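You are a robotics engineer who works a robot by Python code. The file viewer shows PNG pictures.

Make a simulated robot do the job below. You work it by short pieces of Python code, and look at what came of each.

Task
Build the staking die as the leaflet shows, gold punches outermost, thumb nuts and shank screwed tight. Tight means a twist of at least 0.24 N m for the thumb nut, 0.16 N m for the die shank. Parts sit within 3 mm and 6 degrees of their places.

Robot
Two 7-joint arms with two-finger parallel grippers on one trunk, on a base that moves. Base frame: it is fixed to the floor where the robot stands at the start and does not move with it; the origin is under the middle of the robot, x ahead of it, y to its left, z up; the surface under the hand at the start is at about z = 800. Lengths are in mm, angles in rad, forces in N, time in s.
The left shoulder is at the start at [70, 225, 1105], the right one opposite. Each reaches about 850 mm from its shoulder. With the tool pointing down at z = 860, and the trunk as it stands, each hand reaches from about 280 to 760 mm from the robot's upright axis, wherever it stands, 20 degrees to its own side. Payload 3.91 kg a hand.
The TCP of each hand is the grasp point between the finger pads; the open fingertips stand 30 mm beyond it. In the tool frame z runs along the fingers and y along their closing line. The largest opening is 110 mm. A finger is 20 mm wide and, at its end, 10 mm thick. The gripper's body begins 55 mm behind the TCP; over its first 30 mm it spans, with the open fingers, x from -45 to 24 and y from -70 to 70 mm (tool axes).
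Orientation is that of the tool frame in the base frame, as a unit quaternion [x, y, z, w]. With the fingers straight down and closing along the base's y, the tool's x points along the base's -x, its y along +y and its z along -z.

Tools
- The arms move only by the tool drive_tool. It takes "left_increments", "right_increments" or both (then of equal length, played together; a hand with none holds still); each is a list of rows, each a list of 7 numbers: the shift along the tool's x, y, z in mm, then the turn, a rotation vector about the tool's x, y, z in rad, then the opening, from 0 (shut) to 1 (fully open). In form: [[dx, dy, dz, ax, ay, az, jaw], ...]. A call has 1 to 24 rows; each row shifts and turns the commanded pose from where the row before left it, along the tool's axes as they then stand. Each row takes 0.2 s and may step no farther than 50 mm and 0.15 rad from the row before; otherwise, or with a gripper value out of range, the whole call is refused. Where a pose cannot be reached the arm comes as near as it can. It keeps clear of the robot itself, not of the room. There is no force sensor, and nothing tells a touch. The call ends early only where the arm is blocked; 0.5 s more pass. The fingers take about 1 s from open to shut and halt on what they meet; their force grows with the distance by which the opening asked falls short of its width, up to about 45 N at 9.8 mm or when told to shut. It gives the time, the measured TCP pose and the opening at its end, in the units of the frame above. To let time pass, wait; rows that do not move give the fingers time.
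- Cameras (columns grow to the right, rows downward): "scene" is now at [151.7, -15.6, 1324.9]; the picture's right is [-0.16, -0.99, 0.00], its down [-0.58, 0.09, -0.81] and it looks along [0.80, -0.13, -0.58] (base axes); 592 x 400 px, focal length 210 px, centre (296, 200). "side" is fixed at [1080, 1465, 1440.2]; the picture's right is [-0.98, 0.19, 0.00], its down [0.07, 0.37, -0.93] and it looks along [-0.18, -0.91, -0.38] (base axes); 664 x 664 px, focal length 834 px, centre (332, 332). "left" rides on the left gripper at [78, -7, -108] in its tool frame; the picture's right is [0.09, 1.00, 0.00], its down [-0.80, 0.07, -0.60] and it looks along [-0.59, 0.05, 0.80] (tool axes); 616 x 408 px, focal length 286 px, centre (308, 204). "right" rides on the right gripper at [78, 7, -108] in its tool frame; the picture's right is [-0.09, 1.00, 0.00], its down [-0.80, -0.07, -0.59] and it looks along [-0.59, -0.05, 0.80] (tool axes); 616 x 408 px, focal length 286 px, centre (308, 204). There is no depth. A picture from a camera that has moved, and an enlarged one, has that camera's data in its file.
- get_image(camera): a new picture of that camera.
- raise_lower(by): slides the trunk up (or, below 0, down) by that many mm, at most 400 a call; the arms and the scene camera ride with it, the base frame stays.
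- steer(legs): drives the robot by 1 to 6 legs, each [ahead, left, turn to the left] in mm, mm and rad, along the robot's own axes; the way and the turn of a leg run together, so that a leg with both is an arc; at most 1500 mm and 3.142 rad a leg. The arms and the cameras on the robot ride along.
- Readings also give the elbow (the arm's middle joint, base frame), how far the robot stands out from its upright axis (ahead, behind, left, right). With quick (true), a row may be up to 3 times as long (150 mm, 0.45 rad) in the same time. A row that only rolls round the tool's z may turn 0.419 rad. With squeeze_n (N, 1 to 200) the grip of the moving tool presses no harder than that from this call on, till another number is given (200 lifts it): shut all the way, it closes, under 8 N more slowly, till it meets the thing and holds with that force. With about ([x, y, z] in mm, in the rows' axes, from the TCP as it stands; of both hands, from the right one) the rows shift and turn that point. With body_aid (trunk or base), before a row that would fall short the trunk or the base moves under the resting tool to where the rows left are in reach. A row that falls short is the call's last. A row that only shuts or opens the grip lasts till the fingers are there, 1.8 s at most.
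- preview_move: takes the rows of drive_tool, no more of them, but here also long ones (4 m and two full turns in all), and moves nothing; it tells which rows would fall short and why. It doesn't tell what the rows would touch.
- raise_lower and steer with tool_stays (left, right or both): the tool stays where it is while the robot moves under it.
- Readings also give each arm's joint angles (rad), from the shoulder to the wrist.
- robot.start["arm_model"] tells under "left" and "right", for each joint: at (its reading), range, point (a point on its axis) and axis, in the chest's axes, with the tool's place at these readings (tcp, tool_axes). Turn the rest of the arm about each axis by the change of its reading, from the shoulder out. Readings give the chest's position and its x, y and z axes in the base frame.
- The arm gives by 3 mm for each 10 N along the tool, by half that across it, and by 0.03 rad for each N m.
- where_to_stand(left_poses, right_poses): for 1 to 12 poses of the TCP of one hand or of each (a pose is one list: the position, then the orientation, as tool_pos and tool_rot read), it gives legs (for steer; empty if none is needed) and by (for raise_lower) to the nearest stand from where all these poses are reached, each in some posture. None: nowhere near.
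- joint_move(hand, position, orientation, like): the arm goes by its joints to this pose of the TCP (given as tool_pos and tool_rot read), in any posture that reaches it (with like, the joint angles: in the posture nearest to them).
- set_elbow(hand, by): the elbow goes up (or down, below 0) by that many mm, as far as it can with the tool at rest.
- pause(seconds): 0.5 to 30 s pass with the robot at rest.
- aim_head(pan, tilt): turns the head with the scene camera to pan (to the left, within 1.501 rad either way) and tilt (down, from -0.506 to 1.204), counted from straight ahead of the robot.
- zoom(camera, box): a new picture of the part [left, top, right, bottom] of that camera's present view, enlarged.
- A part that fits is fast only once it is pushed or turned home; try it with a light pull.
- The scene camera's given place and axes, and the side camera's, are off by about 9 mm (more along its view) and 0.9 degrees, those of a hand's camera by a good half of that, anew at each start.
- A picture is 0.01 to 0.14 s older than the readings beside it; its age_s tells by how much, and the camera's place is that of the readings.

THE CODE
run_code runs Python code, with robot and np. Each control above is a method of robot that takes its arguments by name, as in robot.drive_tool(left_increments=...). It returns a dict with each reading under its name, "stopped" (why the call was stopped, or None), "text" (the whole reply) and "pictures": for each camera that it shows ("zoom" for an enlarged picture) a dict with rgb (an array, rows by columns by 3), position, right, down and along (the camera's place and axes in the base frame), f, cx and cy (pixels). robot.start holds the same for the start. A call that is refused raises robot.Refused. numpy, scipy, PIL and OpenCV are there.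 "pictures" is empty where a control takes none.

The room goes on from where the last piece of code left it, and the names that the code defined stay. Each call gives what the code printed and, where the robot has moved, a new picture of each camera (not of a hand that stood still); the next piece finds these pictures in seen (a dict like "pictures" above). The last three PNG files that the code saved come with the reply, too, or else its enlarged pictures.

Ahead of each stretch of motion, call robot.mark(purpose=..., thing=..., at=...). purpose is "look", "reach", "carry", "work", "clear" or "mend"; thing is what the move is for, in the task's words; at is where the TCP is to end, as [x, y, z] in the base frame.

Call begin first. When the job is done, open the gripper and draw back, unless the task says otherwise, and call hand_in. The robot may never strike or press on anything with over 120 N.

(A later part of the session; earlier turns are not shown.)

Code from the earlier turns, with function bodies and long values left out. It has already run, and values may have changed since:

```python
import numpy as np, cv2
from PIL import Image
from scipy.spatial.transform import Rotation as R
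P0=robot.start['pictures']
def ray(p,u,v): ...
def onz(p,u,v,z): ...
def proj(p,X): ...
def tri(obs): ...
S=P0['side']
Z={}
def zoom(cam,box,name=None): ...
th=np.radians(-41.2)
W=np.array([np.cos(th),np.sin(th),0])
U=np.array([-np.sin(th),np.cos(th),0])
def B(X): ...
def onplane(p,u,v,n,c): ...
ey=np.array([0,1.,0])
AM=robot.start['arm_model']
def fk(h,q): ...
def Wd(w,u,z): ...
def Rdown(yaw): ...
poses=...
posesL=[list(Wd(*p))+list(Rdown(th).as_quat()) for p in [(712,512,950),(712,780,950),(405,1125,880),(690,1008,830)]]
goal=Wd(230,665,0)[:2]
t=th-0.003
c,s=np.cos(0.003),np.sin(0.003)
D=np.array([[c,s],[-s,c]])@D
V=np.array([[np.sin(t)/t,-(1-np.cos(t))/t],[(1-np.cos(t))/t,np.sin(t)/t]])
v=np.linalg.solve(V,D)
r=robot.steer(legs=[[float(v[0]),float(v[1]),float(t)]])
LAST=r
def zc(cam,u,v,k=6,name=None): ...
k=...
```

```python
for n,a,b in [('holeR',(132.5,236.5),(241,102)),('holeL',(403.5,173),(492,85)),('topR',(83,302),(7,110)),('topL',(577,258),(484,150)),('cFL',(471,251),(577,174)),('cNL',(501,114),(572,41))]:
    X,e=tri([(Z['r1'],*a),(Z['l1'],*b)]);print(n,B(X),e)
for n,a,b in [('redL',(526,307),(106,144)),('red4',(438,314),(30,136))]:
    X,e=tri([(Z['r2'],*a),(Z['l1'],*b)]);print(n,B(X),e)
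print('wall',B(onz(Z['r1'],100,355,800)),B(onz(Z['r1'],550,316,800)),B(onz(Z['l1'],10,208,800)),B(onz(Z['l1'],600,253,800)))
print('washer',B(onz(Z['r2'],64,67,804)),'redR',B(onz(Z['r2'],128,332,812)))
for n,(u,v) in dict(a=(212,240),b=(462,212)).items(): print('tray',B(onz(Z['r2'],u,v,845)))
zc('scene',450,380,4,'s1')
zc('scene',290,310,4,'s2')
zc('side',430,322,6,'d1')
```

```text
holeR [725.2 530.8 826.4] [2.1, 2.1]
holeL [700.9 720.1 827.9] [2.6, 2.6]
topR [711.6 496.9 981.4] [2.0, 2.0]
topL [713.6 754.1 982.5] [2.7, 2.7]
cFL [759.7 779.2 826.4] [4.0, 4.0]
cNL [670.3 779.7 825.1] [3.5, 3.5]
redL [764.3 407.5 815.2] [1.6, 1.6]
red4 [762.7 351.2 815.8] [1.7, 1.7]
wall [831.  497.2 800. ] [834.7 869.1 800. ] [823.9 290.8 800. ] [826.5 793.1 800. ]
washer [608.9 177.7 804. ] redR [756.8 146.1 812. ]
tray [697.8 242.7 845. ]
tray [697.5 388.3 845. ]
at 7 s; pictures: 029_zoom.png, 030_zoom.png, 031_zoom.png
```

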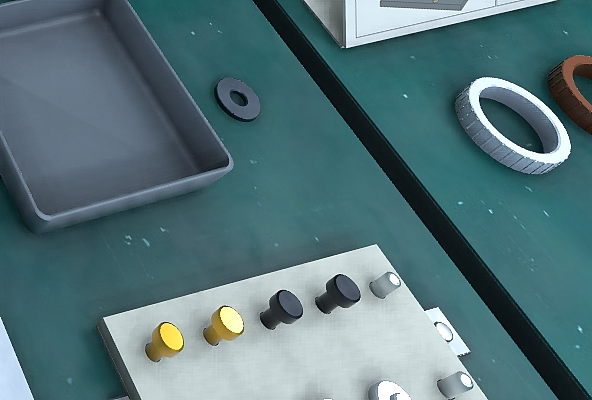

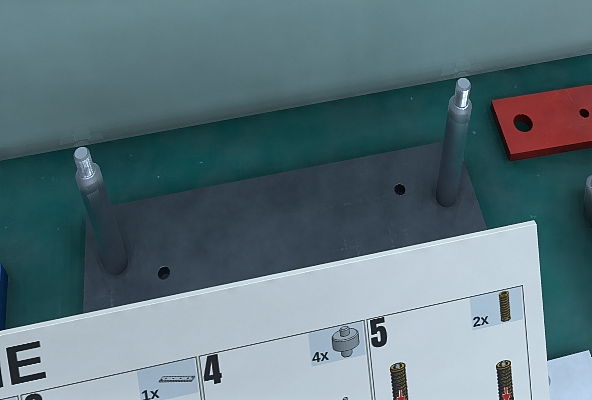

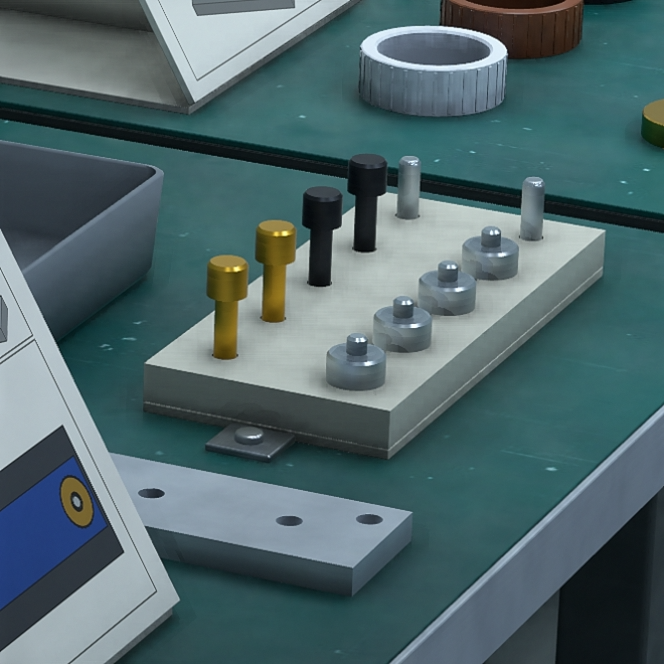

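```python
from scipy.optimize import least_squares
OBS=[]  # (cam, picture, name, u, v, sigma_px)
def ob(key,**pts):
    p=Z[key]
    for n,uv in pts.items():
        OBS[:]=[o for o in OBS if not (o[1]==key and o[2]==n)]
        OBS.append((p['cam'],key,n,uv[0],uv[1],uv[2] if len(uv)>2 else 1.2))
def camR(p):
    M=np.array([p['right'],p['down'],p['along']],float).T
    return R.from_matrix(M).as_matrix()
CAL={c:np.zeros(6) for c in ('left','right','scene','side')}
POSEN={}
def pid(p): return (p['cam'],)+tuple(np.round(p['position'],1))+tuple(np.round(p['along'],3))
def corr(p,cal=None,pn=None):
    cal=CAL[p['cam']] if cal is None else cal
    pn=POSEN.get(pid(p),np.zeros(6)) if pn is None else pn
    M=camR(p);pos=np.array(p['position'],float)
    piv=pos+M@np.array([0,-0.,133.]) if p['cam'] in('left','right') else pos
    pos=pos+M@cal[:3];M=M@R.from_rotvec(cal[3:]).as_matrix()
    Rn=R.from_rotvec(pn[3:]).as_matrix()
    pos=piv+Rn@(pos-piv)+pn[:3];M=Rn@M
    q=dict(p);q.update(position=pos,right=M[:,0],down=M[:,1],along=M[:,2]);return q
PTS={}
PRI=[]  # extra residual functions of the points
def ba(sp=0.3,sr=0.0012,verbose=True):
    cnt={}
    for o in OBS: cnt.setdefault(o[2],set()).add(pid(Z[o[1]]))
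    names=[n for n in cnt if len(cnt[n])>1]
    obs=[o for o in OBS if o[2] in names]
    cams=list(CAL);pids=sorted({pid(Z[o[1]]) for o in obs if o[0]!='side'})
    for n in names:
        if n not in PTS: PTS[n]=tri([(corr(Z[o[1]]),o[3],o[4]) for o in obs if o[2]==n])[0]
    keys=sorted({o[1] for o in obs});by={k:[o for o in obs if o[1]==k] for k in keys}
    pre={k:(camR(Z[k]),np.array(Z[k]['position'],float),pid(Z[k]),np.array([names.index(o[2]) for o in by[k]]),np.array([o[3:5] for o in by[k]],float),np.array([o[5] for o in by[k]])) for k in keys}
    x0=np.concatenate([CAL[c] for c in cams]+[POSEN.get(i,np.zeros(6)) for i in pids]+[PTS[n] for n in names])
    nc=6*len(cams);npz=6*len(pids);pix={i:j for j,i in enumerate(pids)}
    sc=np.concatenate([[4,4,4,.007,.007,.007] if c in('left','right') else [8,8,12,.014,.014,.014] for c in cams]+[[sp]*3+[sr]*3 if i[0]!='scene' else [1.5]*3+[.003]*3 for i in pids])
    def res(x,det=False):
        X=x[nc+npz:].reshape(-1,3);out=[];dd={}
        for k in keys:
            M,pos,i,idx,uv,sg=pre[k];p=Z[k];cal=x[6*cams.index(p['cam']):][:6]
            pn=x[nc+6*pix[i]:][:6] if i in pix else np.zeros(6)
            piv=pos+M[:,2]*133 if p['cam'] in('left','right') else pos
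            Rn=cv2.Rodrigues(pn[3:])[0]
            ps=piv+Rn@(pos+M@cal[:3]-piv)+pn[:3];Mm=Rn@M@cv2.Rodrigues(cal[3:])[0]
            d=(X[idx]-ps)@Mm
            e=np.stack([p['cx']+p['f']*d[:,0]/d[:,2],p['cy']+p['f']*d[:,1]/d[:,2]],1)-uv
            dd[k]=e;out.append((e/sg[:,None]).ravel())
        if det: return dd
        out.append(x[:nc+npz]/sc)
        Pd=dict(zip(names,X))
        for f in PRI:
            try: out.append(np.atleast_1d(f(Pd)))
            except KeyError: pass
        return np.concatenate(out)
    s=least_squares(res,x0,x_scale=np.concatenate([sc,np.ones(3*len(names))]),loss='soft_l1',f_scale=2.0,max_nfev=30)
    x=s.x;cov=np.linalg.pinv(s.jac.T@s.jac);sd=np.sqrt(np.diag(cov))
    for j,c in enumerate(cams): CAL[c]=x[6*j:6*j+6]
    for i,j in pix.items(): POSEN[i]=x[nc+6*j:nc+6*j+6]
    for j,n in enumerate(names): PTS[n]=x[nc+npz+3*j:][:3]
    if verbose:
        print('cost',round(s.cost,1),'n',len(obs))
        for j,c in enumerate(cams): print(c,np.round(CAL[c][:3],2).tolist(),np.round(CAL[c][3:]*1000,1).tolist(),'sd',np.round(sd[6*j:6*j+3],2).tolist(),np.round(sd[6*j+3:6*j+6]*1000,1).tolist())
        for j,n in enumerate(names):
            if verbose is True or n in verbose: print(n,np.round(B(PTS[n]),2).tolist(),np.round(sd[nc+npz+3*j:][:3],2).tolist())
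        for k,e in res(x,True).items():
            for o,ee in zip(by[k],e):
                if np.abs(ee).max()>2.5*o[5]: print('  resid',k,o[2],ee)
def sheet(keys,fn,cols=2):
    ims=[np.array(Z[k]['rgb']) if isinstance(k,str) else k for k in keys];h=max(i.shape[0] for i in ims);w=max(i.shape[1] for i in ims)
    rows=-(-len(ims)//cols);out=np.zeros((h*rows,w*cols,3),np.uint8)
    for j,im in enumerate(ims): out[(j//cols)*h:][:im.shape[0],(j%cols)*w:(j%cols)*w+im.shape[1]]=im
    Image.fromarray(out).save(fn)
zc('right',326,105,6,'r1a');zc('right',475,85,6,'r1b');zc('right',230,125,6,'r1c')
```

```text
at 7 s; pictures: 032_zoom.png, 033_zoom.png, 034_zoom.png
```

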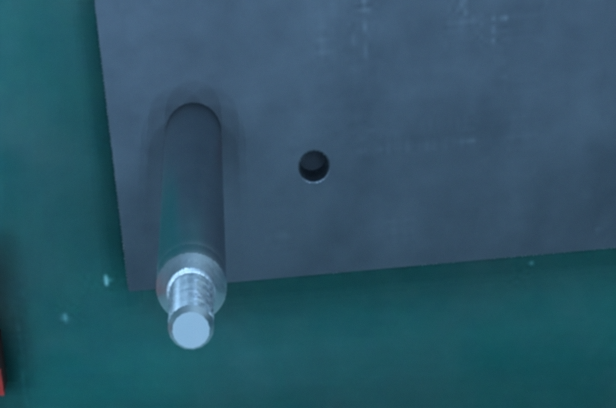

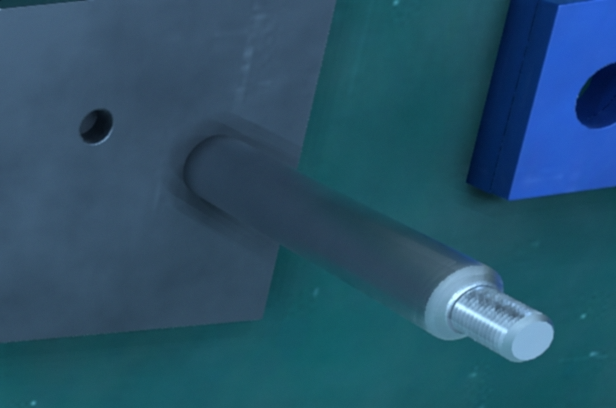

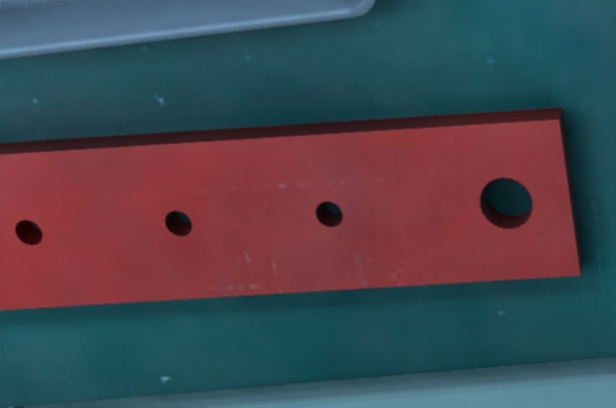

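```python
zc('left',55,45,6,'l1a');zc('left',255,50,6,'l1b');zc('left',405,50,6,'l1c')
```

```text
at 7 s; pictures: 035_zoom.png, 036_zoom.png, 037_zoom.png
```

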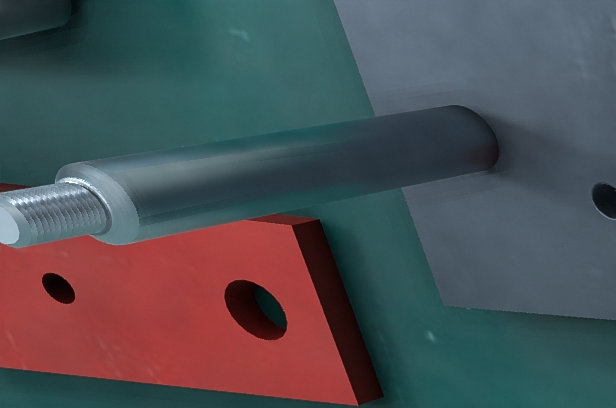

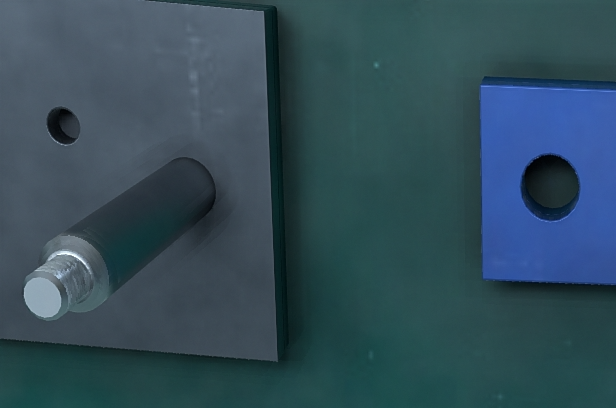

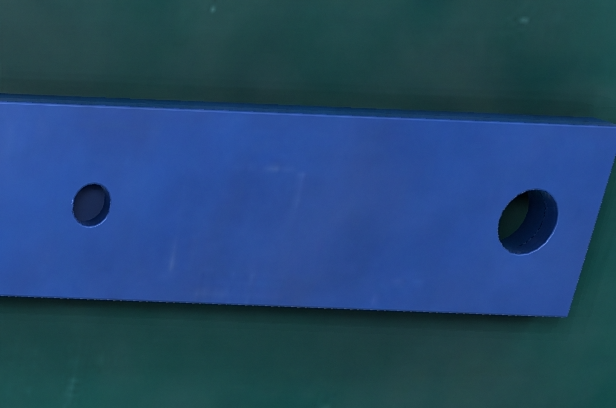

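```python
import os
print(os.listdir('.')[:8], im.info if 'im' in globals() else Image.open('012_zoom.png').info)
ob('r1a',holeR=(314,166.5),topR=(190,330),cFR=(128,291),k1=(107,280))
ob('r1b',holeL=(96,127),topL=(533,341),cFL=(262,319),k2=(396,2.5,3),blueFR=(508,200))
ob('r1c',redL=(506.5,203),red4=(329.5,214.5),red3=(178.5,223.5),red2=(29,232.5),redFL=(580,275))
ob('l1a',redL=(256,310),red4=(58.5,288),cFR=(444,305),k1=(431,337,2),redFL=(358,405))
ob('l1b',holeL=(63.5,126),topL=(42,297),cFL=(277,361),cNL=(264,11),blueR=(550,188),blueFR=(483,279),k2=(376,65,2))
ob('l1c',blueM=(91,205.5),blueL=(528,222))
ob('l1',holeR=(241.5,102.5,1),topR=(7,110,1))
ob('r1',cNL=(501,114,1.5))
ob('s2',holeR=(400,189.5),holeL=(164,273),topR=(462.5,82),topL=(81.5,152),redL=(523,123),red4=(584.5,113.5))
Z['a']['cam']='side';Z['b']['cam']='scene'
ob('a',holeL=(427,538),cFL=(152,571),cNL=(400,633,2))
ob('b',holeR=(299,243.5),topR=(319.5,67.5),cFR=(389,245),redL=(469,276))
p=dict(P0['right']);k=408/220;p.update(cam='right',f=p['f']*k,cx=308-2*k,cy=204+24*k,rgb=np.array(Image.open('012_zoom.png').convert('RGB')));Z['r0']=p
p=dict(P0['left']);p['cam']='left';Z['l0']=p
big=lambda key,box,k=4: cv2.resize(np.array(Z[key]['rgb'])[box[1]:box[3],box[0]:box[2]],None,fx=k,fy=k,interpolation=cv2.INTER_CUBIC)
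Image.fromarray(big('r0',[230,20,530,300],3)).save('t1.png')
Image.fromarray(big('l0',[0,20,240,200],4)).save('t2.png')
```

```text
Traceback (most recent call last):
  File "code15", line 3, in <module>
    print(os.listdir('.')[:8], im.info if 'im' in globals() else Image.open('012_zoom.png').info)
                                                                 ~~~~~~~~~~^^^^^^^^^^^^^^^^
FileNotFoundError: [Errno 2] No such file or directory: '012_zoom.png'
at 7 s; pictures: none, as the robot has not moved
```

```python
print(os.getcwd(),os.listdir('.')[:8])
ob('r1a',holeR=(314,166.5),topR=(190,330),cFR=(128,291),k1=(107,280))
ob('r1b',holeL=(96,127),topL=(533,341),cFL=(262,319),k2=(396,2.5,3),blueFR=(508,200))
ob('r1c',redL=(506.5,203),red4=(329.5,214.5),red3=(178.5,223.5),red2=(29,232.5),redFL=(580,275))
ob('l1a',redL=(256,310),red4=(58.5,288),cFR=(444,305),k1=(431,337,2),redFL=(358,405))
ob('l1b',holeL=(63.5,126),topL=(42,297),cFL=(277,361),cNL=(264,11),blueR=(550,188),blueFR=(483,279),k2=(376,65,2))
ob('l1c',blueM=(91,205.5),blueL=(528,222))
ob('l1',holeR=(241.5,102.5,1),topR=(7,110,1))
ob('r1',cNL=(501,114,1.5))
ob('s2',holeR=(400,189.5),holeL=(164,273),topR=(462.5,82),topL=(81.5,152),redL=(523,123),red4=(584.5,113.5))
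Z['a']['cam']='side';Z['b']['cam']='scene'
ob('a',holeL=(427,538),cFL=(152,571),cNL=(400,633,2))
ob('b',holeR=(299,243.5),topR=(319.5,67.5),cFR=(389,245),redL=(469,276))
p=dict(P0['right']);k=408/220;p.update(cam='right',f=p['f']*k,cx=308-2*k,cy=204+24*k);Z['r0']=p
ob('r0',pinF=(284.5,155),pinN=(329.5,97.5),rackFR=(244,147),rackNR=(324,37,2),wash1=(194,243.5),redR=(83.5,338),red1=(138,363.5),an4=(377.5,128.5),an3=(423,163),an2=(463.5,193.5),pu4=(332.5,197),pu3=(378,226.5),pu2=(420.5,254.5),pu1=(460,281.5))
ob('r2',wash1=(64,67.5),redR=(128,332),red1=(214.5,327.5))
ob('s1',pinF=(393.5,279),pinN=(465.5,381),rackFR=(376,244.5),rackFL=(102.5,318),wash1=(239,99.5),pu4=(347,290),pu3=(290,305),pu2=(231.5,320.5),pu1=(171,336.5))
ob('d1',pinF=(409.5,159),pinN=(533,180),rackNR=(605,231),rackFL=(145,363),rackNL=(390,410),an4=(491,230),an3=(448,264),an2=(404,299),an1=(357.5,337),pu4=(367,161),pu3=(322,193),pu2=(275,227),pu1=(227.5,263))
ba()
```

```text
/workdir/runs/start0 ['now.json', '.link', '.new', '.mark', '.shown', 'printed.txt', 'pics']
cost 49.3 n 76
left [-1.37, 1.46, 0.18] [2.3, -1.1, -4.6] sd [2.89, 2.79, 2.88] [4.1, 4.5, 3.7]
right [-0.2, 0.14, 0.83] [4.2, 2.2, -10.6] sd [2.18, 2.35, 2.83] [4.0, 3.8, 3.3]
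scene [-0.08, 0.93, 4.47] [1.2, 9.5, 13.3] sd [3.37, 3.7, 3.45] [5.1, 4.4, 4.3]
side [-0.57, -0.44, -6.29] [11.2, 9.8, 11.5] sd [6.22, 7.08, 7.78] [4.8, 3.5, 5.5]
holeR [724.39, 529.6, 829.73] [2.25, 2.53, 4.08]
topR [711.33, 496.4, 984.74] [1.92, 2.23, 3.52]
cFR [756.02, 471.51, 829.53] [2.14, 2.47, 4.17]
k1 [754.78, 464.85, 823.54] [2.17, 2.53, 4.32]
holeL [699.13, 717.52, 828.31] [2.6, 2.92, 3.77]
topL [712.14, 752.2, 983.49] [2.43, 2.69, 3.32]
cFL [757.05, 775.05, 828.02] [2.82, 3.05, 3.94]
k2 [679.59, 803.12, 806.08] [2.9, 3.22, 4.28]
blueFR [729.7, 836.77, 827.26] [2.98, 3.21, 4.05]
redL [763.67, 408.09, 820.49] [2.05, 2.44, 4.36]
red4 [761.93, 352.21, 820.91] [1.95, 2.59, 4.76]
redFL [789.22, 427.14, 820.43] [2.11, 2.53, 4.45]
cNL [667.32, 775.15, 827.81] [2.73, 3.08, 3.72]
pinF [487.84, 185.46, 846.63] [2.05, 2.12, 3.92]
pinN [439.89, 185.42, 846.34] [2.12, 2.2, 3.89]
rackFR [509.07, 165.32, 824.95] [2.03, 2.07, 4.24]
rackNR [418.75, 165.02, 823.95] [2.23, 2.39, 4.0]
wash1 [609.84, 180.97, 813.2] [1.93, 1.93, 4.26]
redR [755.48, 151.92, 821.61] [1.89, 1.86, 4.58]
red1 [758.28, 207.21, 819.98] [1.91, 1.92, 4.53]
an4 [440.06, 224.65, 839.49] [2.17, 2.35, 3.79]
an3 [440.14, 265.14, 839.71] [2.21, 2.47, 3.69]
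an2 [440.45, 304.29, 839.53] [2.25, 2.58, 3.6]
pu4 [487.84, 225.69, 858.01] [2.06, 2.2, 3.79]
pu3 [488.13, 265.33, 858.0] [2.09, 2.27, 3.69]
pu2 [488.41, 305.32, 857.89] [2.12, 2.35, 3.61]
pu1 [488.5, 345.51, 857.74] [2.15, 2.43, 3.54]
rackFL [509.31, 365.23, 824.3] [2.17, 2.59, 3.66]
  resid l1a k1 [  1.1 -41.9]
at 7 s; pictures: none, as the robot has not moved
```

```python
OBS[:]=[o for o in OBS if o[2]!='k1']
ST=dict(LAST)
def pose(h,r=None):
    r=ST if r is None else r
    return np.array(r[h+'_tool_pos'],float),R.from_quat(r[h+'_tool_rot']).as_matrix()
def toolfrompic(p):
    # tool pose from the reported camera pose (more digits than tool_rot)
    return np.array(p['position'])-camR(p)@MOUNT[p['cam']][1].T@MOUNT[p['cam']][0], camR(p)@MOUNT[p['cam']][1].T
for h,k in (('right','r1'),('left','l1')):
    t,M=pose(h);print(h,np.round(M.T@(Z[k]['position']-t),2).tolist(),np.round(M.T@camR(Z[k]),4).T.tolist())
    t,M=pose(h,robot.start);print(h,np.round(M.T@(P0[h]['position']-t),2).tolist(),np.round(M.T@camR(P0[h]),4).T.tolist())
def draw(p,X,col=(255,0,0),im=None,lines=False,c=True):
    im=np.array(p['rgb']).copy() if im is None else im
    q=corr(p) if c else p
    uv=[proj(q,x)-0.5 for x in X]
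    for j,a in enumerate(uv):
        if lines:
            b=uv[(j+1)%len(uv)];cv2.line(im,tuple(np.round(a*16).astype(int).tolist()),tuple(np.round(b*16).astype(int).tolist()),col,1,cv2.LINE_AA,4)
        else: cv2.drawMarker(im,tuple(np.round(a).astype(int).tolist()),col,cv2.MARKER_CROSS,9,1)
    return im
t,M=pose('right');ims=[]
for s,(u,v) in ((-1,(185,195)),(1,(438,178))):
    p=zc('right',u,v,5,'fr%d'%s)
    ims.append(draw(p,[t+M@np.array(x) for x in ([10,55*s,30],[-10,55*s,30],[-10,55*s,0],[10,55*s,0])],lines=True))
sheet(ims,'t1.png')
```

```text
right [77.53, 6.15, -107.98] [[-0.0887, 0.9961, -0.0012], [-0.7994, -0.0719, -0.5964], [-0.5942, -0.0519, 0.8027]]
right [76.38, 7.95, -109.0] [[-0.0906, 0.9959, 0.0028], [-0.8024, -0.0714, -0.5926], [-0.5899, -0.0559, 0.8055]]
left [76.09, -6.5, -106.21] [[0.0877, 0.9961, -0.0004], [-0.8006, 0.0702, -0.595], [-0.5927, 0.0524, 0.8037]]
left [77.02, -7.3, -107.55] [[0.0866, 0.9962, -0.0003], [-0.8003, 0.0694, -0.5955], [-0.5933, 0.0519, 0.8033]]
at 7 s; pictures: t1.png
```

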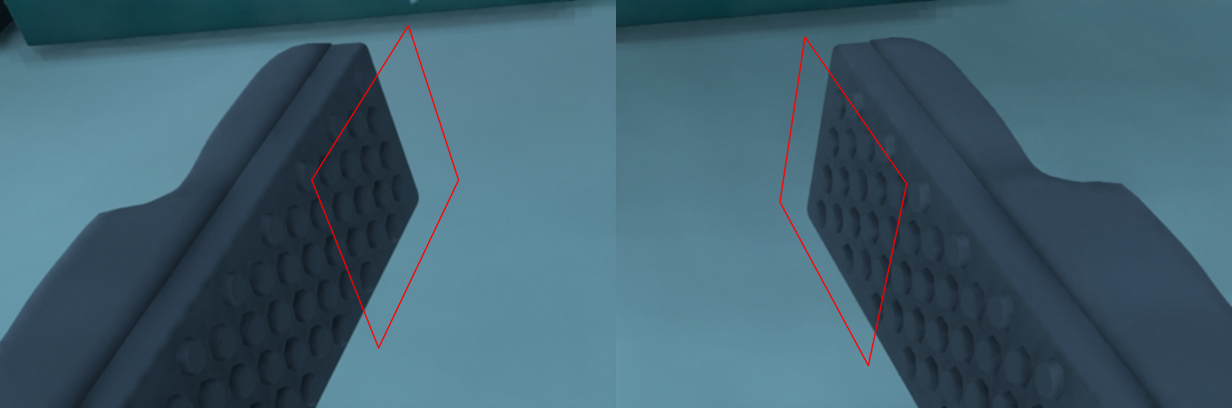

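```python
def mkmount(s):
    al=np.array([-0.5925,-0.053*s,0.8038]);al/=np.linalg.norm(al)
    rt=np.array([-0.0891*s,0.996,0]);rt-=al*(rt@al);rt/=np.linalg.norm(rt)
    return np.array([77.6,7.0*s,-108.]),np.stack([rt,np.cross(al,rt),al],1)
MOUNT={'right':mkmount(1),'left':mkmount(-1)}
LAM=0.5
def attach(p,r=None):
    if p['cam'] in('left','right'):
        if 'raw' not in p:
            p['raw']=(np.array(p['position'],float),camR(p));p['tool']=pose(p['cam'],r)
        mp,mR=MOUNT[p['cam']];M2=p['raw'][1]@mR.T;t2=p['raw'][0]-M2@mp;t1,M1=p['tool']
        t=t1+LAM*(t2-t1);M=R.from_rotvec(LAM*R.from_matrix(M2@M1.T).as_rotvec()).as_matrix()@M1
        p['tl']=(t,M);Mc=M@mR
        p.update(position=t+M@mp,right=Mc[:,0],down=Mc[:,1],along=Mc[:,2])
    return p
for k,p in Z.items():
    if 'cam' in p: attach(p,robot.start if k in('r0','l0') else None)
_zc=zc
def zc(cam,u,v,k=6,name=None): return attach(_zc(cam,u,v,k,name))
ims=[]
for s,(u,v) in ((-1,(180,170)),(1,(435,190))):
    p=zc('left',u,v,5,'fl%d'%s);ims.append(np.array(p['rgb']))
ims+= [np.array(Z['fr-1']['rgb']),np.array(Z['fr1']['rgb'])]
ims=[np.clip(255*(i/255.)**0.6,0,255).astype(np.uint8) for i in ims]
sheet(ims,'t1.png')
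```

```text
at 7 s; pictures: t1.png
```

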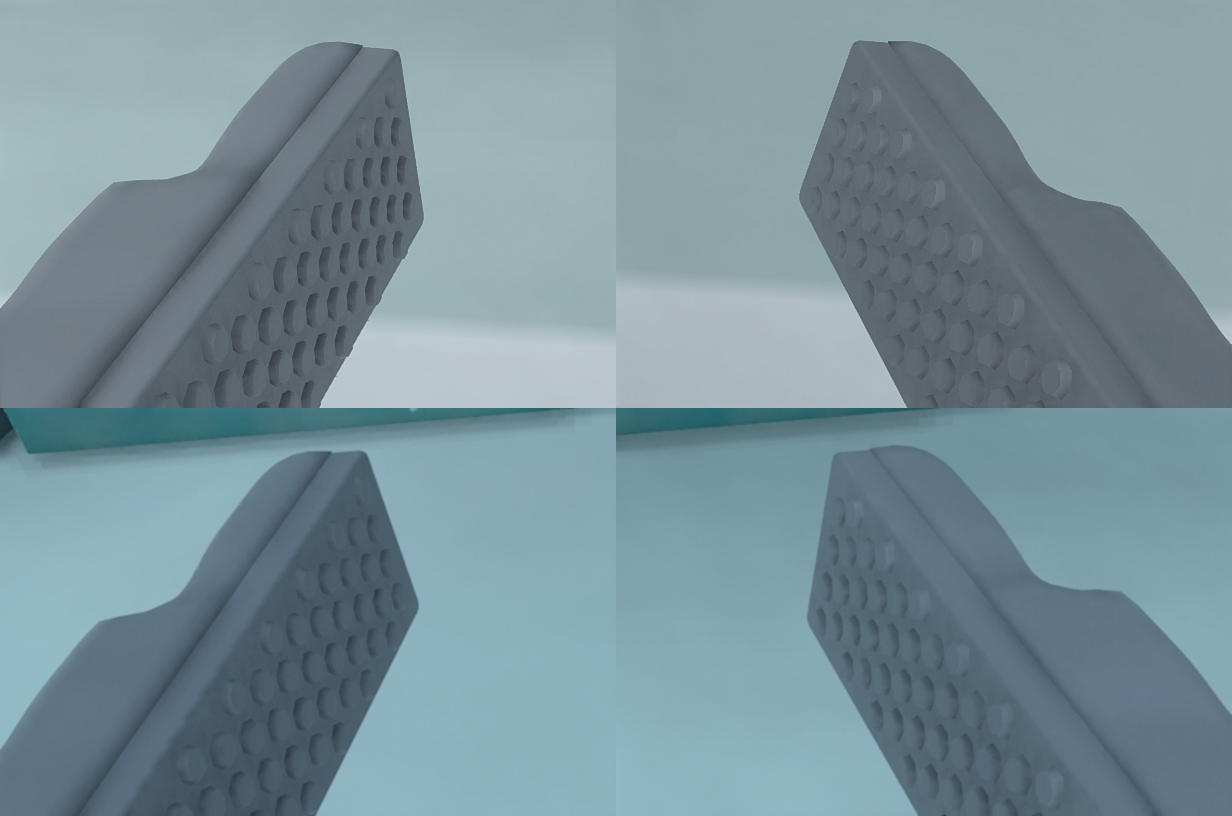

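```python
TOBS=[] # (key, tool point, u, v, sigma)
for key,s,a,b in (('fl-1',-1,(400,50),(424,217)),('fl1',1,(239,40),(183,197)),('fr-1',-1,(365,43),(419,198)),('fr1',1,(218,45),(191,212))):
    TOBS.append((key,np.array([9.7,55.4*s,29.7]),*a,4.));TOBS.append((key,np.array([-9.7,55.4*s,29.7]),*b,4.))
def camtool(cam,cal=None):
    cal=CAL[cam] if cal is None else cal
    mp,mR=MOUNT[cam];return mp+mR@cal[:3],mR@cv2.Rodrigues(np.array(cal[3:]))[0]
def tcam(p):
    ps,M=camtool(p['cam']);q=dict(p);q.update(position=ps,right=M[:,0],down=M[:,1],along=M[:,2]);return q
def ba(sp=0.5,sr=0.0015,verbose=True):
    cnt={}
    for o in OBS: cnt.setdefault(o[2],set()).add(pid(Z[o[1]]))
    names=[n for n in cnt if len(cnt[n])>1]
    obs=[o for o in OBS if o[2] in names]
    cams=list(CAL);pids=sorted({pid(Z[o[1]]) for o in obs if o[0]!='side'})
    for n in names:
        if n not in PTS: PTS[n]=tri([(corr(Z[o[1]]),o[3],o[4]) for o in obs if o[2]==n])[0]
    keys=sorted({o[1] for o in obs});by={k:[o for o in obs if o[1]==k] for k in keys}
    pre={k:(camR(Z[k]),np.array(Z[k]['position'],float),pid(Z[k]),np.array([names.index(o[2]) for o in by[k]]),np.array([o[3:5] for o in by[k]],float),np.array([o[5] for o in by[k]])) for k in keys}
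    x0=np.concatenate([CAL[c] for c in cams]+[POSEN.get(i,np.zeros(6)) for i in pids]+[PTS[n] for n in names])
    nc=6*len(cams);npz=6*len(pids);pix={i:j for j,i in enumerate(pids)}
    sc=np.concatenate([[4,4,8,.007,.007,.007] if c in('left','right') else [8,8,14,.014,.014,.014] for c in cams]+[[sp]*3+[sr]*3 if i[0]!='scene' else [1.5]*3+[.003]*3 for i in pids])
    def res(x,det=False):
        X=x[nc+npz:].reshape(-1,3);out=[];dd={}
        for k in keys:
            M,pos,i,idx,uv,sg=pre[k];p=Z[k];cal=x[6*cams.index(p['cam']):][:6]
            pn=x[nc+6*pix[i]:][:6] if i in pix else np.zeros(6)
            piv=pos+M[:,2]*133 if p['cam'] in('left','right') else pos
            Rn=cv2.Rodrigues(pn[3:])[0]
            ps=piv+Rn@(pos+M@cal[:3]-piv)+pn[:3];Mm=Rn@M@cv2.Rodrigues(cal[3:])[0]
            d=(X[idx]-ps)@Mm
            e=np.stack([p['cx']+p['f']*d[:,0]/d[:,2],p['cy']+p['f']*d[:,1]/d[:,2]],1)-uv
            dd[k]=e;out.append((e/sg[:,None]).ravel())
        te=[]
        for k,Xt,u,v,sg in TOBS:
            p=Z[k];ps,Mm=camtool(p['cam'],x[6*cams.index(p['cam']):][:6]);d=(Xt-ps)@Mm
            e=np.array([p['cx']+p['f']*d[0]/d[2]-u,p['cy']+p['f']*d[1]/d[2]-v]);out.append(e/sg);te.append(e)
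        if det: return dd,np.array(te)
        out.append(x[:nc+npz]/sc)
        Pd=dict(zip(names,X))
        for f in PRI:
            try: out.append(np.atleast_1d(f(Pd)))
            except KeyError: pass
        return np.concatenate(out)
    s=least_squares(res,x0,x_scale=np.concatenate([sc,np.ones(3*len(names))]),loss='soft_l1',f_scale=2.0,max_nfev=25)
    x=s.x;cov=np.linalg.pinv(s.jac.T@s.jac);sd=np.sqrt(np.diag(cov))
    for j,c in enumerate(cams): CAL[c]=x[6*j:6*j+6]
    for i,j in pix.items(): POSEN[i]=x[nc+6*j:nc+6*j+6]
    for j,n in enumerate(names): PTS[n]=x[nc+npz+3*j:][:3]
    print('cost',round(s.cost,1),'n',len(obs))
    if verbose:
        for j,c in enumerate(cams): print(c,np.round(CAL[c][:3],2).tolist(),np.round(CAL[c][3:]*1000,1).tolist(),'sd',np.round(sd[6*j:6*j+3],2).tolist(),np.round(sd[6*j+3:6*j+6]*1000,1).tolist())
        for j,n in enumerate(names):
            if verbose is True or n in verbose: print(n,np.round(B(PTS[n]),2).tolist(),np.round(sd[nc+npz+3*j:][:3],2).tolist())
        dd,te=res(x,True)
        for k,e in dd.items():
            for o,ee in zip(by[k],e):
                if np.abs(ee).max()>2.5*o[5]: print('  resid',k,o[2],ee)
        if verbose is True: print('finger',te.tolist() if False else np.round(te,1).tolist())
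POSEN.clear();ba()
```

```text
cost 12.0 n 74
left [-0.96, 1.26, 9.38] [3.5, -0.9, -0.3] sd [0.67, 0.62, 0.54] [3.9, 3.8, 1.9]
right [-0.25, -1.66, 9.74] [5.4, 3.5, -6.7] sd [0.62, 0.6, 0.54] [3.7, 3.3, 2.1]
scene [-0.17, 4.15, 12.0] [-1.1, 9.4, 16.8] sd [2.72, 3.09, 2.3] [5.0, 4.1, 3.6]
side [-3.2, 0.64, -6.74] [7.3, 9.5, 10.4] sd [5.85, 7.02, 5.27] [4.4, 3.5, 4.8]
holeR [727.17, 530.86, 821.41] [1.43, 1.43, 2.43]
topR [714.25, 497.22, 976.53] [1.02, 0.97, 1.8]
cFR [758.65, 472.69, 821.1] [1.42, 1.53, 2.54]
holeL [702.46, 718.97, 820.26] [1.44, 1.53, 1.71]
topL [715.89, 753.21, 975.48] [1.03, 1.09, 1.17]
cFL [760.64, 776.47, 819.86] [1.55, 1.64, 1.96]
k2 [683.09, 804.82, 798.15] [1.59, 1.67, 2.51]
blueFR [733.41, 838.35, 819.3] [1.55, 1.65, 2.13]
redL [766.09, 409.33, 812.01] [1.41, 1.67, 2.8]
red4 [764.16, 353.57, 812.48] [1.34, 2.0, 3.39]
redFL [791.7, 428.3, 811.92] [1.47, 1.78, 2.92]
cNL [670.74, 776.76, 819.95] [1.47, 1.51, 1.82]
pinF [489.98, 187.73, 838.57] [1.22, 1.07, 1.89]
pinN [442.03, 187.74, 838.44] [1.23, 1.04, 1.96]
rackFR [511.04, 167.64, 816.75] [1.28, 1.14, 2.34]
rackNR [420.77, 167.47, 816.08] [1.35, 1.39, 2.14]
wash1 [611.68, 183.14, 804.79] [1.32, 1.21, 2.14]
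redR [756.95, 153.81, 812.79] [1.46, 1.53, 2.55]
red1 [759.89, 209.0, 811.33] [1.46, 1.5, 2.53]
an4 [442.21, 226.89, 831.66] [1.31, 1.18, 1.83]
an3 [442.32, 267.3, 831.95] [1.37, 1.27, 1.69]
an2 [442.65, 306.4, 831.84] [1.43, 1.37, 1.57]
pu4 [490.06, 227.84, 850.04] [1.24, 1.1, 1.75]
pu3 [490.4, 267.4, 850.1] [1.27, 1.12, 1.62]
pu2 [490.73, 307.32, 850.07] [1.31, 1.16, 1.51]
pu1 [490.87, 347.44, 849.99] [1.34, 1.21, 1.42]
rackFL [511.68, 367.1, 816.38] [1.36, 1.52, 1.52]
finger [[0.0, -2.6], [1.1, 2.3], [0.0, -0.6], [-0.8, 1.3], [-0.1, -1.5], [1.0, 1.2], [-0.5, -1.1], [-0.7, 1.5]]
at 7 s; pictures: none, as the robot has not moved
```

```python
from scipy.spatial.transform import Slerp
UP=np.array([0,0,1.])
def Rt(az,lean=0):
    a=np.radians(az);l=np.radians(lean);h=W*np.cos(a)+U*np.sin(a)
    z=-(np.sin(l)*h+np.cos(l)*UP);x=np.cos(l)*h-np.sin(l)*UP
    return np.stack([x,np.cross(z,x),z],1)
def azl(M):
    y=B(M[:,1]);az=np.degrees(np.arctan2(y[1],y[0]))+90
    a=np.radians(az);h=W*np.cos(a)+U*np.sin(a)
    return round((az+180)%360-180,2),round(np.degrees(np.arctan2(-M[:,2]@h,-M[2,2])),2),round(np.degrees(np.arcsin(M[2,1])),2)
CMD={h:pose(h) for h in('left','right')};JAW={'left':1.,'right':1.}
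def rot(a,b): return R.from_matrix(a.T@b).as_rotvec()
def plan(h,wps,vmax=42,wmax=0.13,blend=30,ease=True,start=None):
    # wps: (pos, M, jaw or None); returns a list of (pos,M,jaw)
    t0,M0=CMD[h] if start is None else start
    P=[(np.array(t0,float),M0,JAW[h])]
    for w_ in wps: P.append((np.array(w_[0],float),w_[1],w_[2] if len(w_)>2 and w_[2] is not None else P[-1][2]))
    cost=[max(np.linalg.norm(b[0]-a[0])/vmax,np.linalg.norm(rot(a[1],b[1]))/wmax,1e-3) for a,b in zip(P,P[1:])]
    s=np.concatenate([[0],np.cumsum(cost)]);L=s[-1]
    sl=Slerp(s,R.from_matrix([p[1] for p in P]));pos=np.array([p[0] for p in P]);jw=[p[2] for p in P]
    at=lambda x: np.array([np.interp(x,s,pos[:,i]) for i in range(3)])
    n=max(1,int(np.ceil(L+(1.0 if ease and L>1.2 else 0)-1e-6)))
    wt=np.ones(n)
    if ease and n>=3: wt[0]=wt[-1]=0.5
    xs=np.minimum(np.cumsum(wt)/wt.sum()*L,L);out=[]
    for x in xs:
        b=min(blend/vmax,x,L-x)
        p=np.mean([at(x+d) for d in np.linspace(-b,b,7)],0)
        out.append((p,sl(x).as_matrix(),float(np.interp(x,s,jw))))
    return out
def torows(h,path,start=None):
    t,M=CMD[h] if start is None else start;rows=[]
    for p,Mn,j in path:
        rows.append([float(x) for x in np.concatenate([M.T@(p-t),rot(M,Mn),[min(1,max(0,j))]])]);t,M=p,Mn
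    return rows
def arm(h,r=None):
    r=ST if r is None else r
    pts,ax,tcp,Mt=fk(h,r[h+'_joint angles']);Cm=np.array(r['chest axes']);c=np.array(r['chest position'])
    return pts@Cm.T+c
def leafdist(X):
    w_,u_,z_=B(X);a=np.array([433,800.]);b=np.array([583,1063.]);p=np.array([w_,z_])
    k=np.clip((p-a)@(b-a)/((b-a)@(b-a)),0,1);d=np.linalg.norm(p-a-k*(b-a));du=max(520-u_,u_-950,0)
    return np.hypot(d,du)
def clear(h,r=None):
    A=arm(h,r);t=pose(h,r)[0];A=np.vstack([A[1],A[3],A[4],A[5],A[6],t])
    return [round(min(leafdist(a+(b-a)*k) for k in np.linspace(0,1,12))) for a,b in zip(A,A[1:])]
def status(h):
    t,M=pose(h);c,Mc=CMD[h]
    print(h,'t',ST['clock'],'pos',np.round(B(t),1).tolist(),'azl',azl(M),'err',np.round(B(t-c),1).tolist(),np.round(B(R.from_matrix(M@Mc.T).as_rotvec())*1000,1).tolist(),'w',ST[h+'_gripper_width'],'q',ST[h+'_joint angles'],'elb',B(ST[h+'_elbow']).round().tolist(),'leaf',clear(h),'stop',ST['stopped'])
def upd(r):
    ST.update({k:v for k,v in r.items() if k!='pictures'});return r
def run(h,path,quiet=False,**kw):
    n=len(path);k=-(-n//24);m=-(-n//k)
    for i in range(0,n,m):
        seg=path[i:i+m]
        r=upd(robot.drive_tool(**{h+'_increments':torows(h,seg)},**kw))
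        CMD[h]=seg[-1][:2];JAW[h]=seg[-1][2]
        if r['stopped']: print('STOPPED',r['text']);CMD[h]=pose(h);break
    if not quiet: status(h)
    return r
def go(h,wps,vmax=42,wmax=0.13,blend=30,ease=True,quiet=False,**kw): return run(h,plan(h,wps,vmax,wmax,blend,ease),quiet,**kw)
def pv(h,wps):
    P=[(w_[0],w_[1],JAW[h]) for w_ in wps];r=robot.preview_move(**{h+'_increments':torows(h,P)});print(r['text']);return r
def mark(purpose,thing,at): robot.mark(purpose=purpose,thing=thing,at=[float(x) for x in at])
G=np.array([0,0,18.])
Mp=Rt(-90,25);gp=PTS['pinF']-UP*2-Mp@G
print(B(gp));status('right');status('left')
pv('right',[(Wd(570,300,1130),Rt(-125,5)),(gp+UP*120,Rt(-90,15)),(gp,Mp),(gp+UP*100,Mp),(Wd(700,420,1080),Mp),(Wd(702,715,1060),Mp),(Wd(702,711,853),Mp)])
```

```text
[490.  180.1 852.9]
right t 7.2 pos [653.0, 506.1, 1233.2] azl (np.float64(179.11), np.float64(-0.32), np.float64(-0.12)) err [0.0, 0.0, 0.0] [0.0, 0.0, 0.0] w 109.9 q [2.546, 0.635, -2.04, 1.955, -1.463, 0.757, 2.744] elb [455.0, 281.0, 1490.0] leaf [246, 425, 402, 352, 185] stop None
left t 7.2 pos [702.9, 879.5, 1280.5] azl (np.float64(179.11), np.float64(-0.15), np.float64(0.07)) err [0.0, 0.0, 0.0] [0.0, 0.0, 0.0] w 110.0 q [2.709, 0.525, -2.327, 1.705, -1.468, 0.901, 2.417] elb [443.0, 1033.0, 1522.0] leaf [590, 667, 667, 641, 239] stop None
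right hand would fall short: row 1, 2, 3, 4, 5 (row 1: joint 3, 5 at its end (1 is at the shoulder); short by 83.0 mm and 0.332 rad; another posture of the arm reaches the last pose; with body_aid the robot looks for a place from which the rows are in reach)
at 7 s; pictures: scene, side
```

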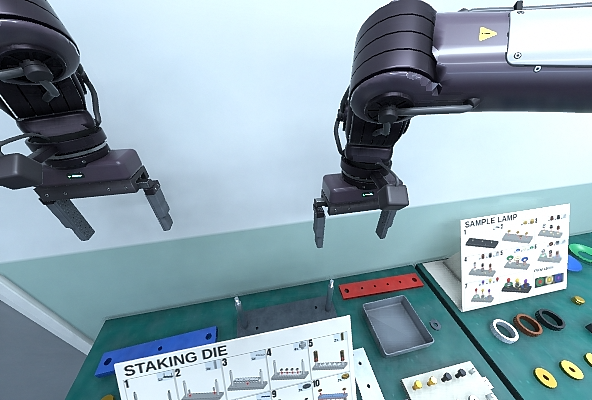

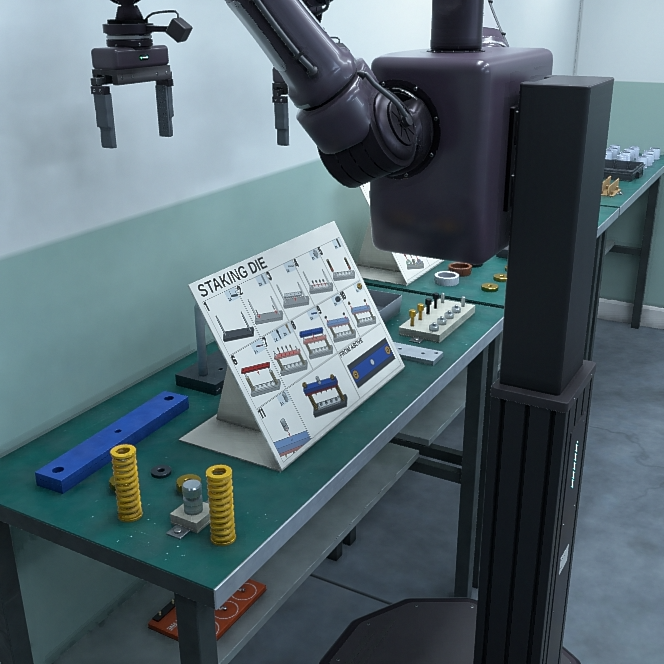

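```python
np.set_printoptions(precision=2, suppress=True, linewidth=170)
def azl(M):
    y=B(M[:,1]);az=np.degrees(np.arctan2(y[1],y[0]))+90
    a=np.radians(az);h=W*np.cos(a)+U*np.sin(a)
    return [round(float(x),2) for x in((az+180)%360-180,np.degrees(np.arctan2(-M[:,2]@h,-M[2,2])),np.degrees(np.arcsin(M[2,1])))]
_M={h:(np.array(AM[h]['point'],float),np.array(AM[h]['axis'],float)/np.linalg.norm(AM[h]['axis'],axis=1)[:,None],np.array(AM[h]['at']),np.array(AM[h]['tcp']),R.from_matrix(np.array(AM[h]['tool_axes'],float).T).as_matrix()) for h in AM}
def fk(h,q):
    pts,ax,at,tcp,T=_M[h];Rm=np.eye(3);t=np.zeros(3);out=[];axs=[]
    for i in range(7):
        out.append(Rm@pts[i]+t);axs.append(Rm@ax[i]);Ri=cv2.Rodrigues(ax[i]*(q[i]-at[i]))[0]
        t=t+Rm@(pts[i]-Ri@pts[i]);Rm=Rm@Ri
    return np.array(out),np.array(axs),Rm@tcp+t,Rm@T
RNG=np.array(AM['right']['range'])
def chest(dz=0,dp=(0,0)): return np.array(ST['chest position'])+UP*dz+W*dp[0]+U*dp[1],R.from_matrix(np.array(ST['chest axes'])).as_matrix()
def ik(h,p,M,q0,ch=None,it=60,push=0.0):
    c,Cm=chest() if ch is None else ch;pl=Cm.T@(p-c);Ml=Cm.T@M;q=np.array(q0,float)
    for i in range(it):
        pts,ax,t,Mt=fk(h,q);e=np.concatenate([(pl-t)/300,cv2.Rodrigues(Ml@Mt.T)[0].ravel()])
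        if np.linalg.norm(e)<1e-3 and (push==0 or i>12): break
        J=np.vstack([np.cross(ax,t-pts).T/300,ax.T]);Jp=J.T@np.linalg.inv(J@J.T+1e-3*np.eye(6))
        dq=Jp@e
        if push:
            g=np.exp(-(q-RNG[:,0])*4)-np.exp(-(RNG[:,1]-q)*4);dq+=push*(np.eye(7)-Jp@J)@g*(i<it-15)
        dq*=min(1,0.4/(np.abs(dq).max()+1e-9));q=np.clip(q+dq,RNG[:,0],RNG[:,1])
    A=pts@Cm.T+c;A=np.vstack([A[1],A[3],A[4],A[5],A[6],p])
    return q,np.linalg.norm(e),A
def lclear(A): return [round(min(leafdist(a+(b-a)*k) for k in np.linspace(0,1,10))) for a,b in zip(A,A[1:])]
def sols(h,p,M,n=40,ch=None):
    rs=np.random.RandomState(0);out=[]
    for i in range(n):
        q,e,A=ik(h,p,M,rs.uniform(RNG[:,0],RNG[:,1]),ch,push=0.5)
        if e<5e-3 and not any(np.abs(q-o[0]).max()<0.45 for o in out): out.append((q,min((q-RNG[:,0]).min(),(RNG[:,1]-q).min()),A))
    for q,m,A in sorted(out,key=lambda o:-o[1])[:6]: print('   ',q,round(m,2),'elb',B(A[1]).round(),lclear(A))
print('chest',B(ST['chest position']))
for n,p,M in [('pinF',gp,Mp),('holeL',Wd(702,711,853),Mp),('pinN',Wd(442,195,853),Rt(90,25)),('holeR',Wd(727,538,853),Rt(90,25)),('an1',Wd(442,347,845),Rt(-90)),('anL',Wd(715,690,860),Rt(-90)),('red',Wd(762,281,830),Rt(-90))]:
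    print(n);sols('right',p,M)
```

```text
chest [ 246.22  672.61 1284.5 ]
pinF
holeL
    [ 2.54  1.27  1.71  2.11  0.91 -0.13  1.3 ] 0.41 elb [ 773.  719. 1342.] [239, 131, 123, 125, 147]
    [ 2.08  1.22  2.05  2.09  1.06 -0.19  1.36] 0.41 elb [ 773.  757. 1321.] [234, 135, 124, 125, 147]
    [-0.47  1.87 -1.54  2.11  0.87 -0.11  1.29] 0.4 elb [ 772.  708. 1347.] [240, 130, 123, 125, 147]
    [ 0.36  1.95 -2.16  2.13  0.59 -0.03  1.16] 0.38 elb [ 755.  634. 1371.] [244, 124, 120, 125, 147]
    [-1.02 -0.05  1.13  2.06 -1.28 -0.3   0.33] 0.13 elb [ 452.  463. 1119.] [151, 37, 123, 125, 147]
    [ 0.68 -0.18  2.32  2.14 -0.31 -1.9  -2.11] 0.11 elb [ 459.  893. 1046.] [99, 4, 72, 125, 147]
pinN
    [-0.8   0.75 -2.1   1.41  0.93 -0.71 -1.87] 0.35 elb [ 648.  518. 1132.] [95, 84, 251, 266, 279]
    [ 2.23  2.37  1.21  1.41  0.91 -0.64 -1.96] 0.2 elb [ 652.  507. 1151.] [112, 102, 254, 266, 279]
    [ 1.84  2.37  1.8   1.44  0.79 -0.43 -2.25] 0.19 elb [ 645.  471. 1220.] [171, 159, 262, 266, 279]
holeR
    [ 0.2   1.95 -1.83  2.07 -0.4  -0.2  -1.72] 0.44 elb [ 758.  654. 1378.] [245, 161, 149, 149, 169]
    [-0.54  1.95 -1.31  2.08 -0.15 -0.17 -1.56] 0.44 elb [ 767.  731. 1365.] [243, 159, 148, 149, 169]
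    [ 2.35  1.15  2.    2.08 -0.05 -0.16 -1.5 ] 0.44 elb [ 766.  758. 1355.] [242, 159, 148, 149, 169]
    [ 0.75  2.07 -2.17  2.06 -0.63 -0.26 -1.86] 0.39 elb [ 735.  584. 1372.] [245, 165, 149, 149, 169]
    [ 0.95  0.34  2.24  2.02  1.03 -0.44 -0.83] 0.32 elb [ 618.  916. 1116.] [63, 63, 149, 149, 169]
    [ 1.67  0.9   2.33  2.07  0.34 -0.19 -1.26] 0.24 elb [ 741.  857. 1290.] [225, 160, 149, 149, 169]
an1
    [ 1.94  2.28  1.65  1.68  1.22 -0.28  0.68] 0.25 elb [ 668.  493. 1207.] [165, 138, 204, 191, 174]
    [-0.95  0.85 -1.83  1.65  1.36 -0.41  0.76] 0.11 elb [ 669.  513. 1166.] [133, 109, 204, 191, 174]
anL
    [ 1.55  0.56  2.24  2.17  1.01 -0.36  1.97] 0.33 elb [ 678.  936. 1270.] [214, 166, 133, 133, 148]
    [ 0.99  2.21 -2.11  2.2  -0.53 -0.21  1.21] 0.31 elb [ 709.  539. 1368.] [245, 158, 133, 133, 148]
    [ 2.49  1.01  1.98  2.21  0.29 -0.17  1.62] 0.3 elb [ 750.  772. 1397.] [246, 157, 133, 133, 148]
    [ 0.4   2.08 -1.8   2.21 -0.21 -0.16  1.37] 0.3 elb [ 741.  625. 1402.] [246, 156, 133, 133, 148]
    [-0.23  2.07 -1.41  2.21  0.08 -0.16  1.52] 0.3 elb [ 752.  710. 1408.] [246, 156, 133, 133, 149]
    [ 1.47  2.46 -2.24  2.17 -0.91 -0.32  1.03] 0.11 elb [ 651.  467. 1294.] [228, 162, 133, 133, 148]
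red
    [1.75 2.1  2.09 0.95 0.94 0.29 1.42] 0.47 elb [ 708.  522. 1246.] [202, 204, 285, 302, 314]
    [ 2.2   2.1   1.2   0.82  1.22 -0.09  1.75] 0.24 elb [ 709.  544. 1193.] [168, 178, 300, 302, 314]
    [-0.96  1.04 -1.9   0.82  1.21 -0.07  1.74] 0.19 elb [ 709.  543. 1196.] [170, 180, 300, 302, 314]
    [-0.76  0.27  2.4   0.75 -1.32 -1.24 -1.23] 0.15 elb [ 546.  497. 1087.] [50, 50, 286, 302, 314]
    [-0.44  0.47  2.47  0.9   1.06 -1.5   2.76] 0.09 elb [ 610.  571. 1056.] [22, 28, 270, 302, 314]
    [-0.38  0.3   2.48  1.12  0.12 -1.6  -2.66] 0.09 elb [ 565.  582. 1029.] [1, 1, 229, 302, 314]
at 7 s; pictures: none, as the robot has not moved
```

```python
def chest(dz=0,dp=(0,0)): return np.array(ST['chest position'])+UP*dz+W*dp[0]+U*dp[1],R.from_matrix(np.array(ST['chest axes']).T).as_matrix()
def arm(h,r=None):
    r=ST if r is None else r
    pts,ax,tcp,Mt=fk(h,r[h+'_joint angles']);return pts@np.array(r['chest axes'])+np.array(r['chest position'])
print(B(arm('right')[3]),B(ST['right_elbow']))
for n,p,M in [('pinF',gp,Mp),('holeL',Wd(702,711,853),Mp),('pinN',Wd(442,195,853),Rt(90,25)),('holeR',Wd(727,538,853),Rt(90,25)),('an1',Wd(442,347,845),Rt(-90)),('anL',Wd(715,690,860),Rt(-90)),('red',Wd(762,281,830),Rt(-90))]:
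    print(n);sols('right',p,M)
```

```text
[ 455.36  280.83 1488.27] [ 454.68  280.69 1489.7 ]
pinF
    [-0.04  1.76 -0.89  1.66 -0.6   0.56  0.05] 0.8 elb [ 319.  149. 1326.] [360, 423, 423, 399, 341]
    [ 0.87  1.7  -1.63  1.63 -0.84  0.48 -0.08] 0.62 elb [ 289.  147. 1296.] [360, 428, 425, 399, 341]
    [ 1.33  1.71 -2.03  1.61 -0.93  0.44 -0.13] 0.53 elb [ 279.  147. 1282.] [360, 431, 425, 399, 341]
    [-0.66  2.   -0.61  1.69 -0.09  0.63  0.35] 0.49 elb [ 388.  167. 1364.] [360, 423, 423, 399, 341]
    [1.75 0.63 2.36 1.59 1.04 0.39 1.  ] 0.21 elb [ 538.  254. 1313.] [331, 367, 425, 399, 341]
    [-0.89  1.24  0.51  1.53 -1.29  0.22 -0.31] 0.18 elb [ 247.  161. 1215.] [360, 446, 425, 399, 341]
holeL
    [ 1.25  0.35 -1.76  1.45 -0.85 -0.04  1.01] 0.62 elb [ 580.  359. 1189.] [204, 101, 120, 125, 147]
    [ 0.9   0.33 -1.25  1.38 -1.14 -0.32  0.74] 0.32 elb [ 539.  364. 1110.] [169, 72, 125, 125, 147]
pinN
    [-0.58  0.01  0.36  2.14  1.1  -1.33  0.17] 0.37 elb [ 159.  439. 1024.] [356, 203, 203, 266, 279]
    [-0.74  0.21  0.67  2.16 -0.9  -1.35  2.09] 0.35 elb [ 122.  375. 1060.] [360, 322, 266, 266, 279]
    [-0.69  1.91 -0.39  2.18 -0.71 -0.66 -2.55] 0.33 elb [ 378.  160. 1345.] [360, 279, 266, 266, 279]
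    [-0.21  1.74 -0.75  2.17 -0.83 -0.72 -2.67] 0.33 elb [ 327.  148. 1319.] [360, 287, 266, 266, 279]
    [-0.77  0.11  0.6   2.2  -0.35 -1.37  1.55] 0.32 elb [ 112.  407. 1061.] [360, 294, 266, 266, 279]
    [ 0.51  1.7  -1.41  2.16 -0.9  -0.76 -2.74] 0.26 elb [ 298.  147. 1302.] [360, 291, 266, 266, 279]
holeR
    [ 1.54  0.02 -2.26  1.23 -1.32  0.05 -1.91] 0.15 elb [ 609.  453. 1263.] [213, 133, 142, 149, 169]
    [ 0.36  0.13 -0.61  1.45 -0.23 -1.91  2.29] 0.1 elb [ 430.  418. 1011.] [148, 22, 100, 149, 169]
    [ 0.51  0.22 -0.98  1.4   0.69 -1.94  1.66] 0.06 elb [ 462.  394. 1031.] [154, 17, 94, 149, 169]
an1
    [-0.89  1.12  0.23  2.28 -1.19 -0.66  0.31] 0.23 elb [ 219.  176. 1190.] [360, 251, 204, 191, 174]
    [ 1.29  1.61 -2.16  2.31 -0.85 -0.53  0.47] 0.2 elb [ 305.  146. 1273.] [360, 242, 204, 191, 174]
    [ 0.47  1.6  -1.36  2.31 -0.82 -0.52  0.49] 0.2 elb [ 312.  146. 1278.] [360, 241, 204, 191, 174]
    [-0.19  1.62 -0.71  2.31 -0.8  -0.52  0.5 ] 0.2 elb [ 319.  146. 1283.] [360, 241, 204, 191, 174]
    [-0.71 -0.26  0.31  2.33  0.49 -1.58 -2.48] 0.14 elb [ 135.  522. 1051.] [359, 187, 187, 191, 174]
    [ 1.64 -0.28  2.51  2.31  0.77 -0.51  1.34] 0.06 elb [ 602.  513. 1289.] [227, 168, 205, 191, 174]
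anL
    [ 1.51  0.   -2.06  1.26 -1.08  0.08  1.28] 0.38 elb [ 608.  459. 1257.] [204, 138, 130, 132, 148]
    [ 0.31 -0.15 -0.62  1.4   0.34 -1.75 -1.28] 0.25 elb [ 414.  502. 1009.] [121, 4, 67, 133, 148]
    [ 0.38 -0.15 -0.75  1.33  0.83 -1.77 -1.66] 0.24 elb [ 432.  504. 1016.] [109, 7, 65, 133, 148]
    [ 0.28 -0.18 -0.5   1.42 -0.12 -1.75 -0.94] 0.22 elb [ 407.  508. 1007.] [126, 9, 77, 133, 148]
    [ 0.29 -0.24 -0.35  1.37 -0.63 -1.76 -0.56] 0.17 elb [ 412.  522. 1012.] [124, 3, 97, 133, 148]
    [ 0.53 -0.19 -0.89  1.12  1.47 -1.87 -2.17] 0.0 elb [ 467.  517. 1039.] [89, 5, 81, 133, 148]
red
    [ 0.41  0.15  0.47  1.18 -0.91 -1.64 -1.17] 0.36 elb [ 443.  389. 1022.] [165, 165, 294, 302, 314]
    [ 0.39  0.13  0.17  1.22  0.73 -1.65 -2.52] 0.36 elb [ 439.  403. 1017.] [155, 139, 229, 302, 314]
    [ 0.35  0.12  0.4   1.28 -0.42 -1.65 -1.58] 0.35 elb [ 428.  402. 1012.] [161, 157, 265, 302, 314]
    [ 0.34  0.12  0.28  1.3   0.16 -1.65 -2.05] 0.35 elb [ 424.  405. 1010.] [161, 148, 239, 302, 314]
    [ 1.25  0.85 -1.7   1.1  -1.14 -0.02  0.25] 0.33 elb [ 507.  232. 1214.] [312, 283, 299, 302, 314]
    [ 1.55 -0.1   2.29  1.19  0.88  0.23  1.95] 0.27 elb [ 609.  457. 1265.] [213, 202, 296, 302, 314]
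at 7 s; pictures: none, as the robot has not moved
```

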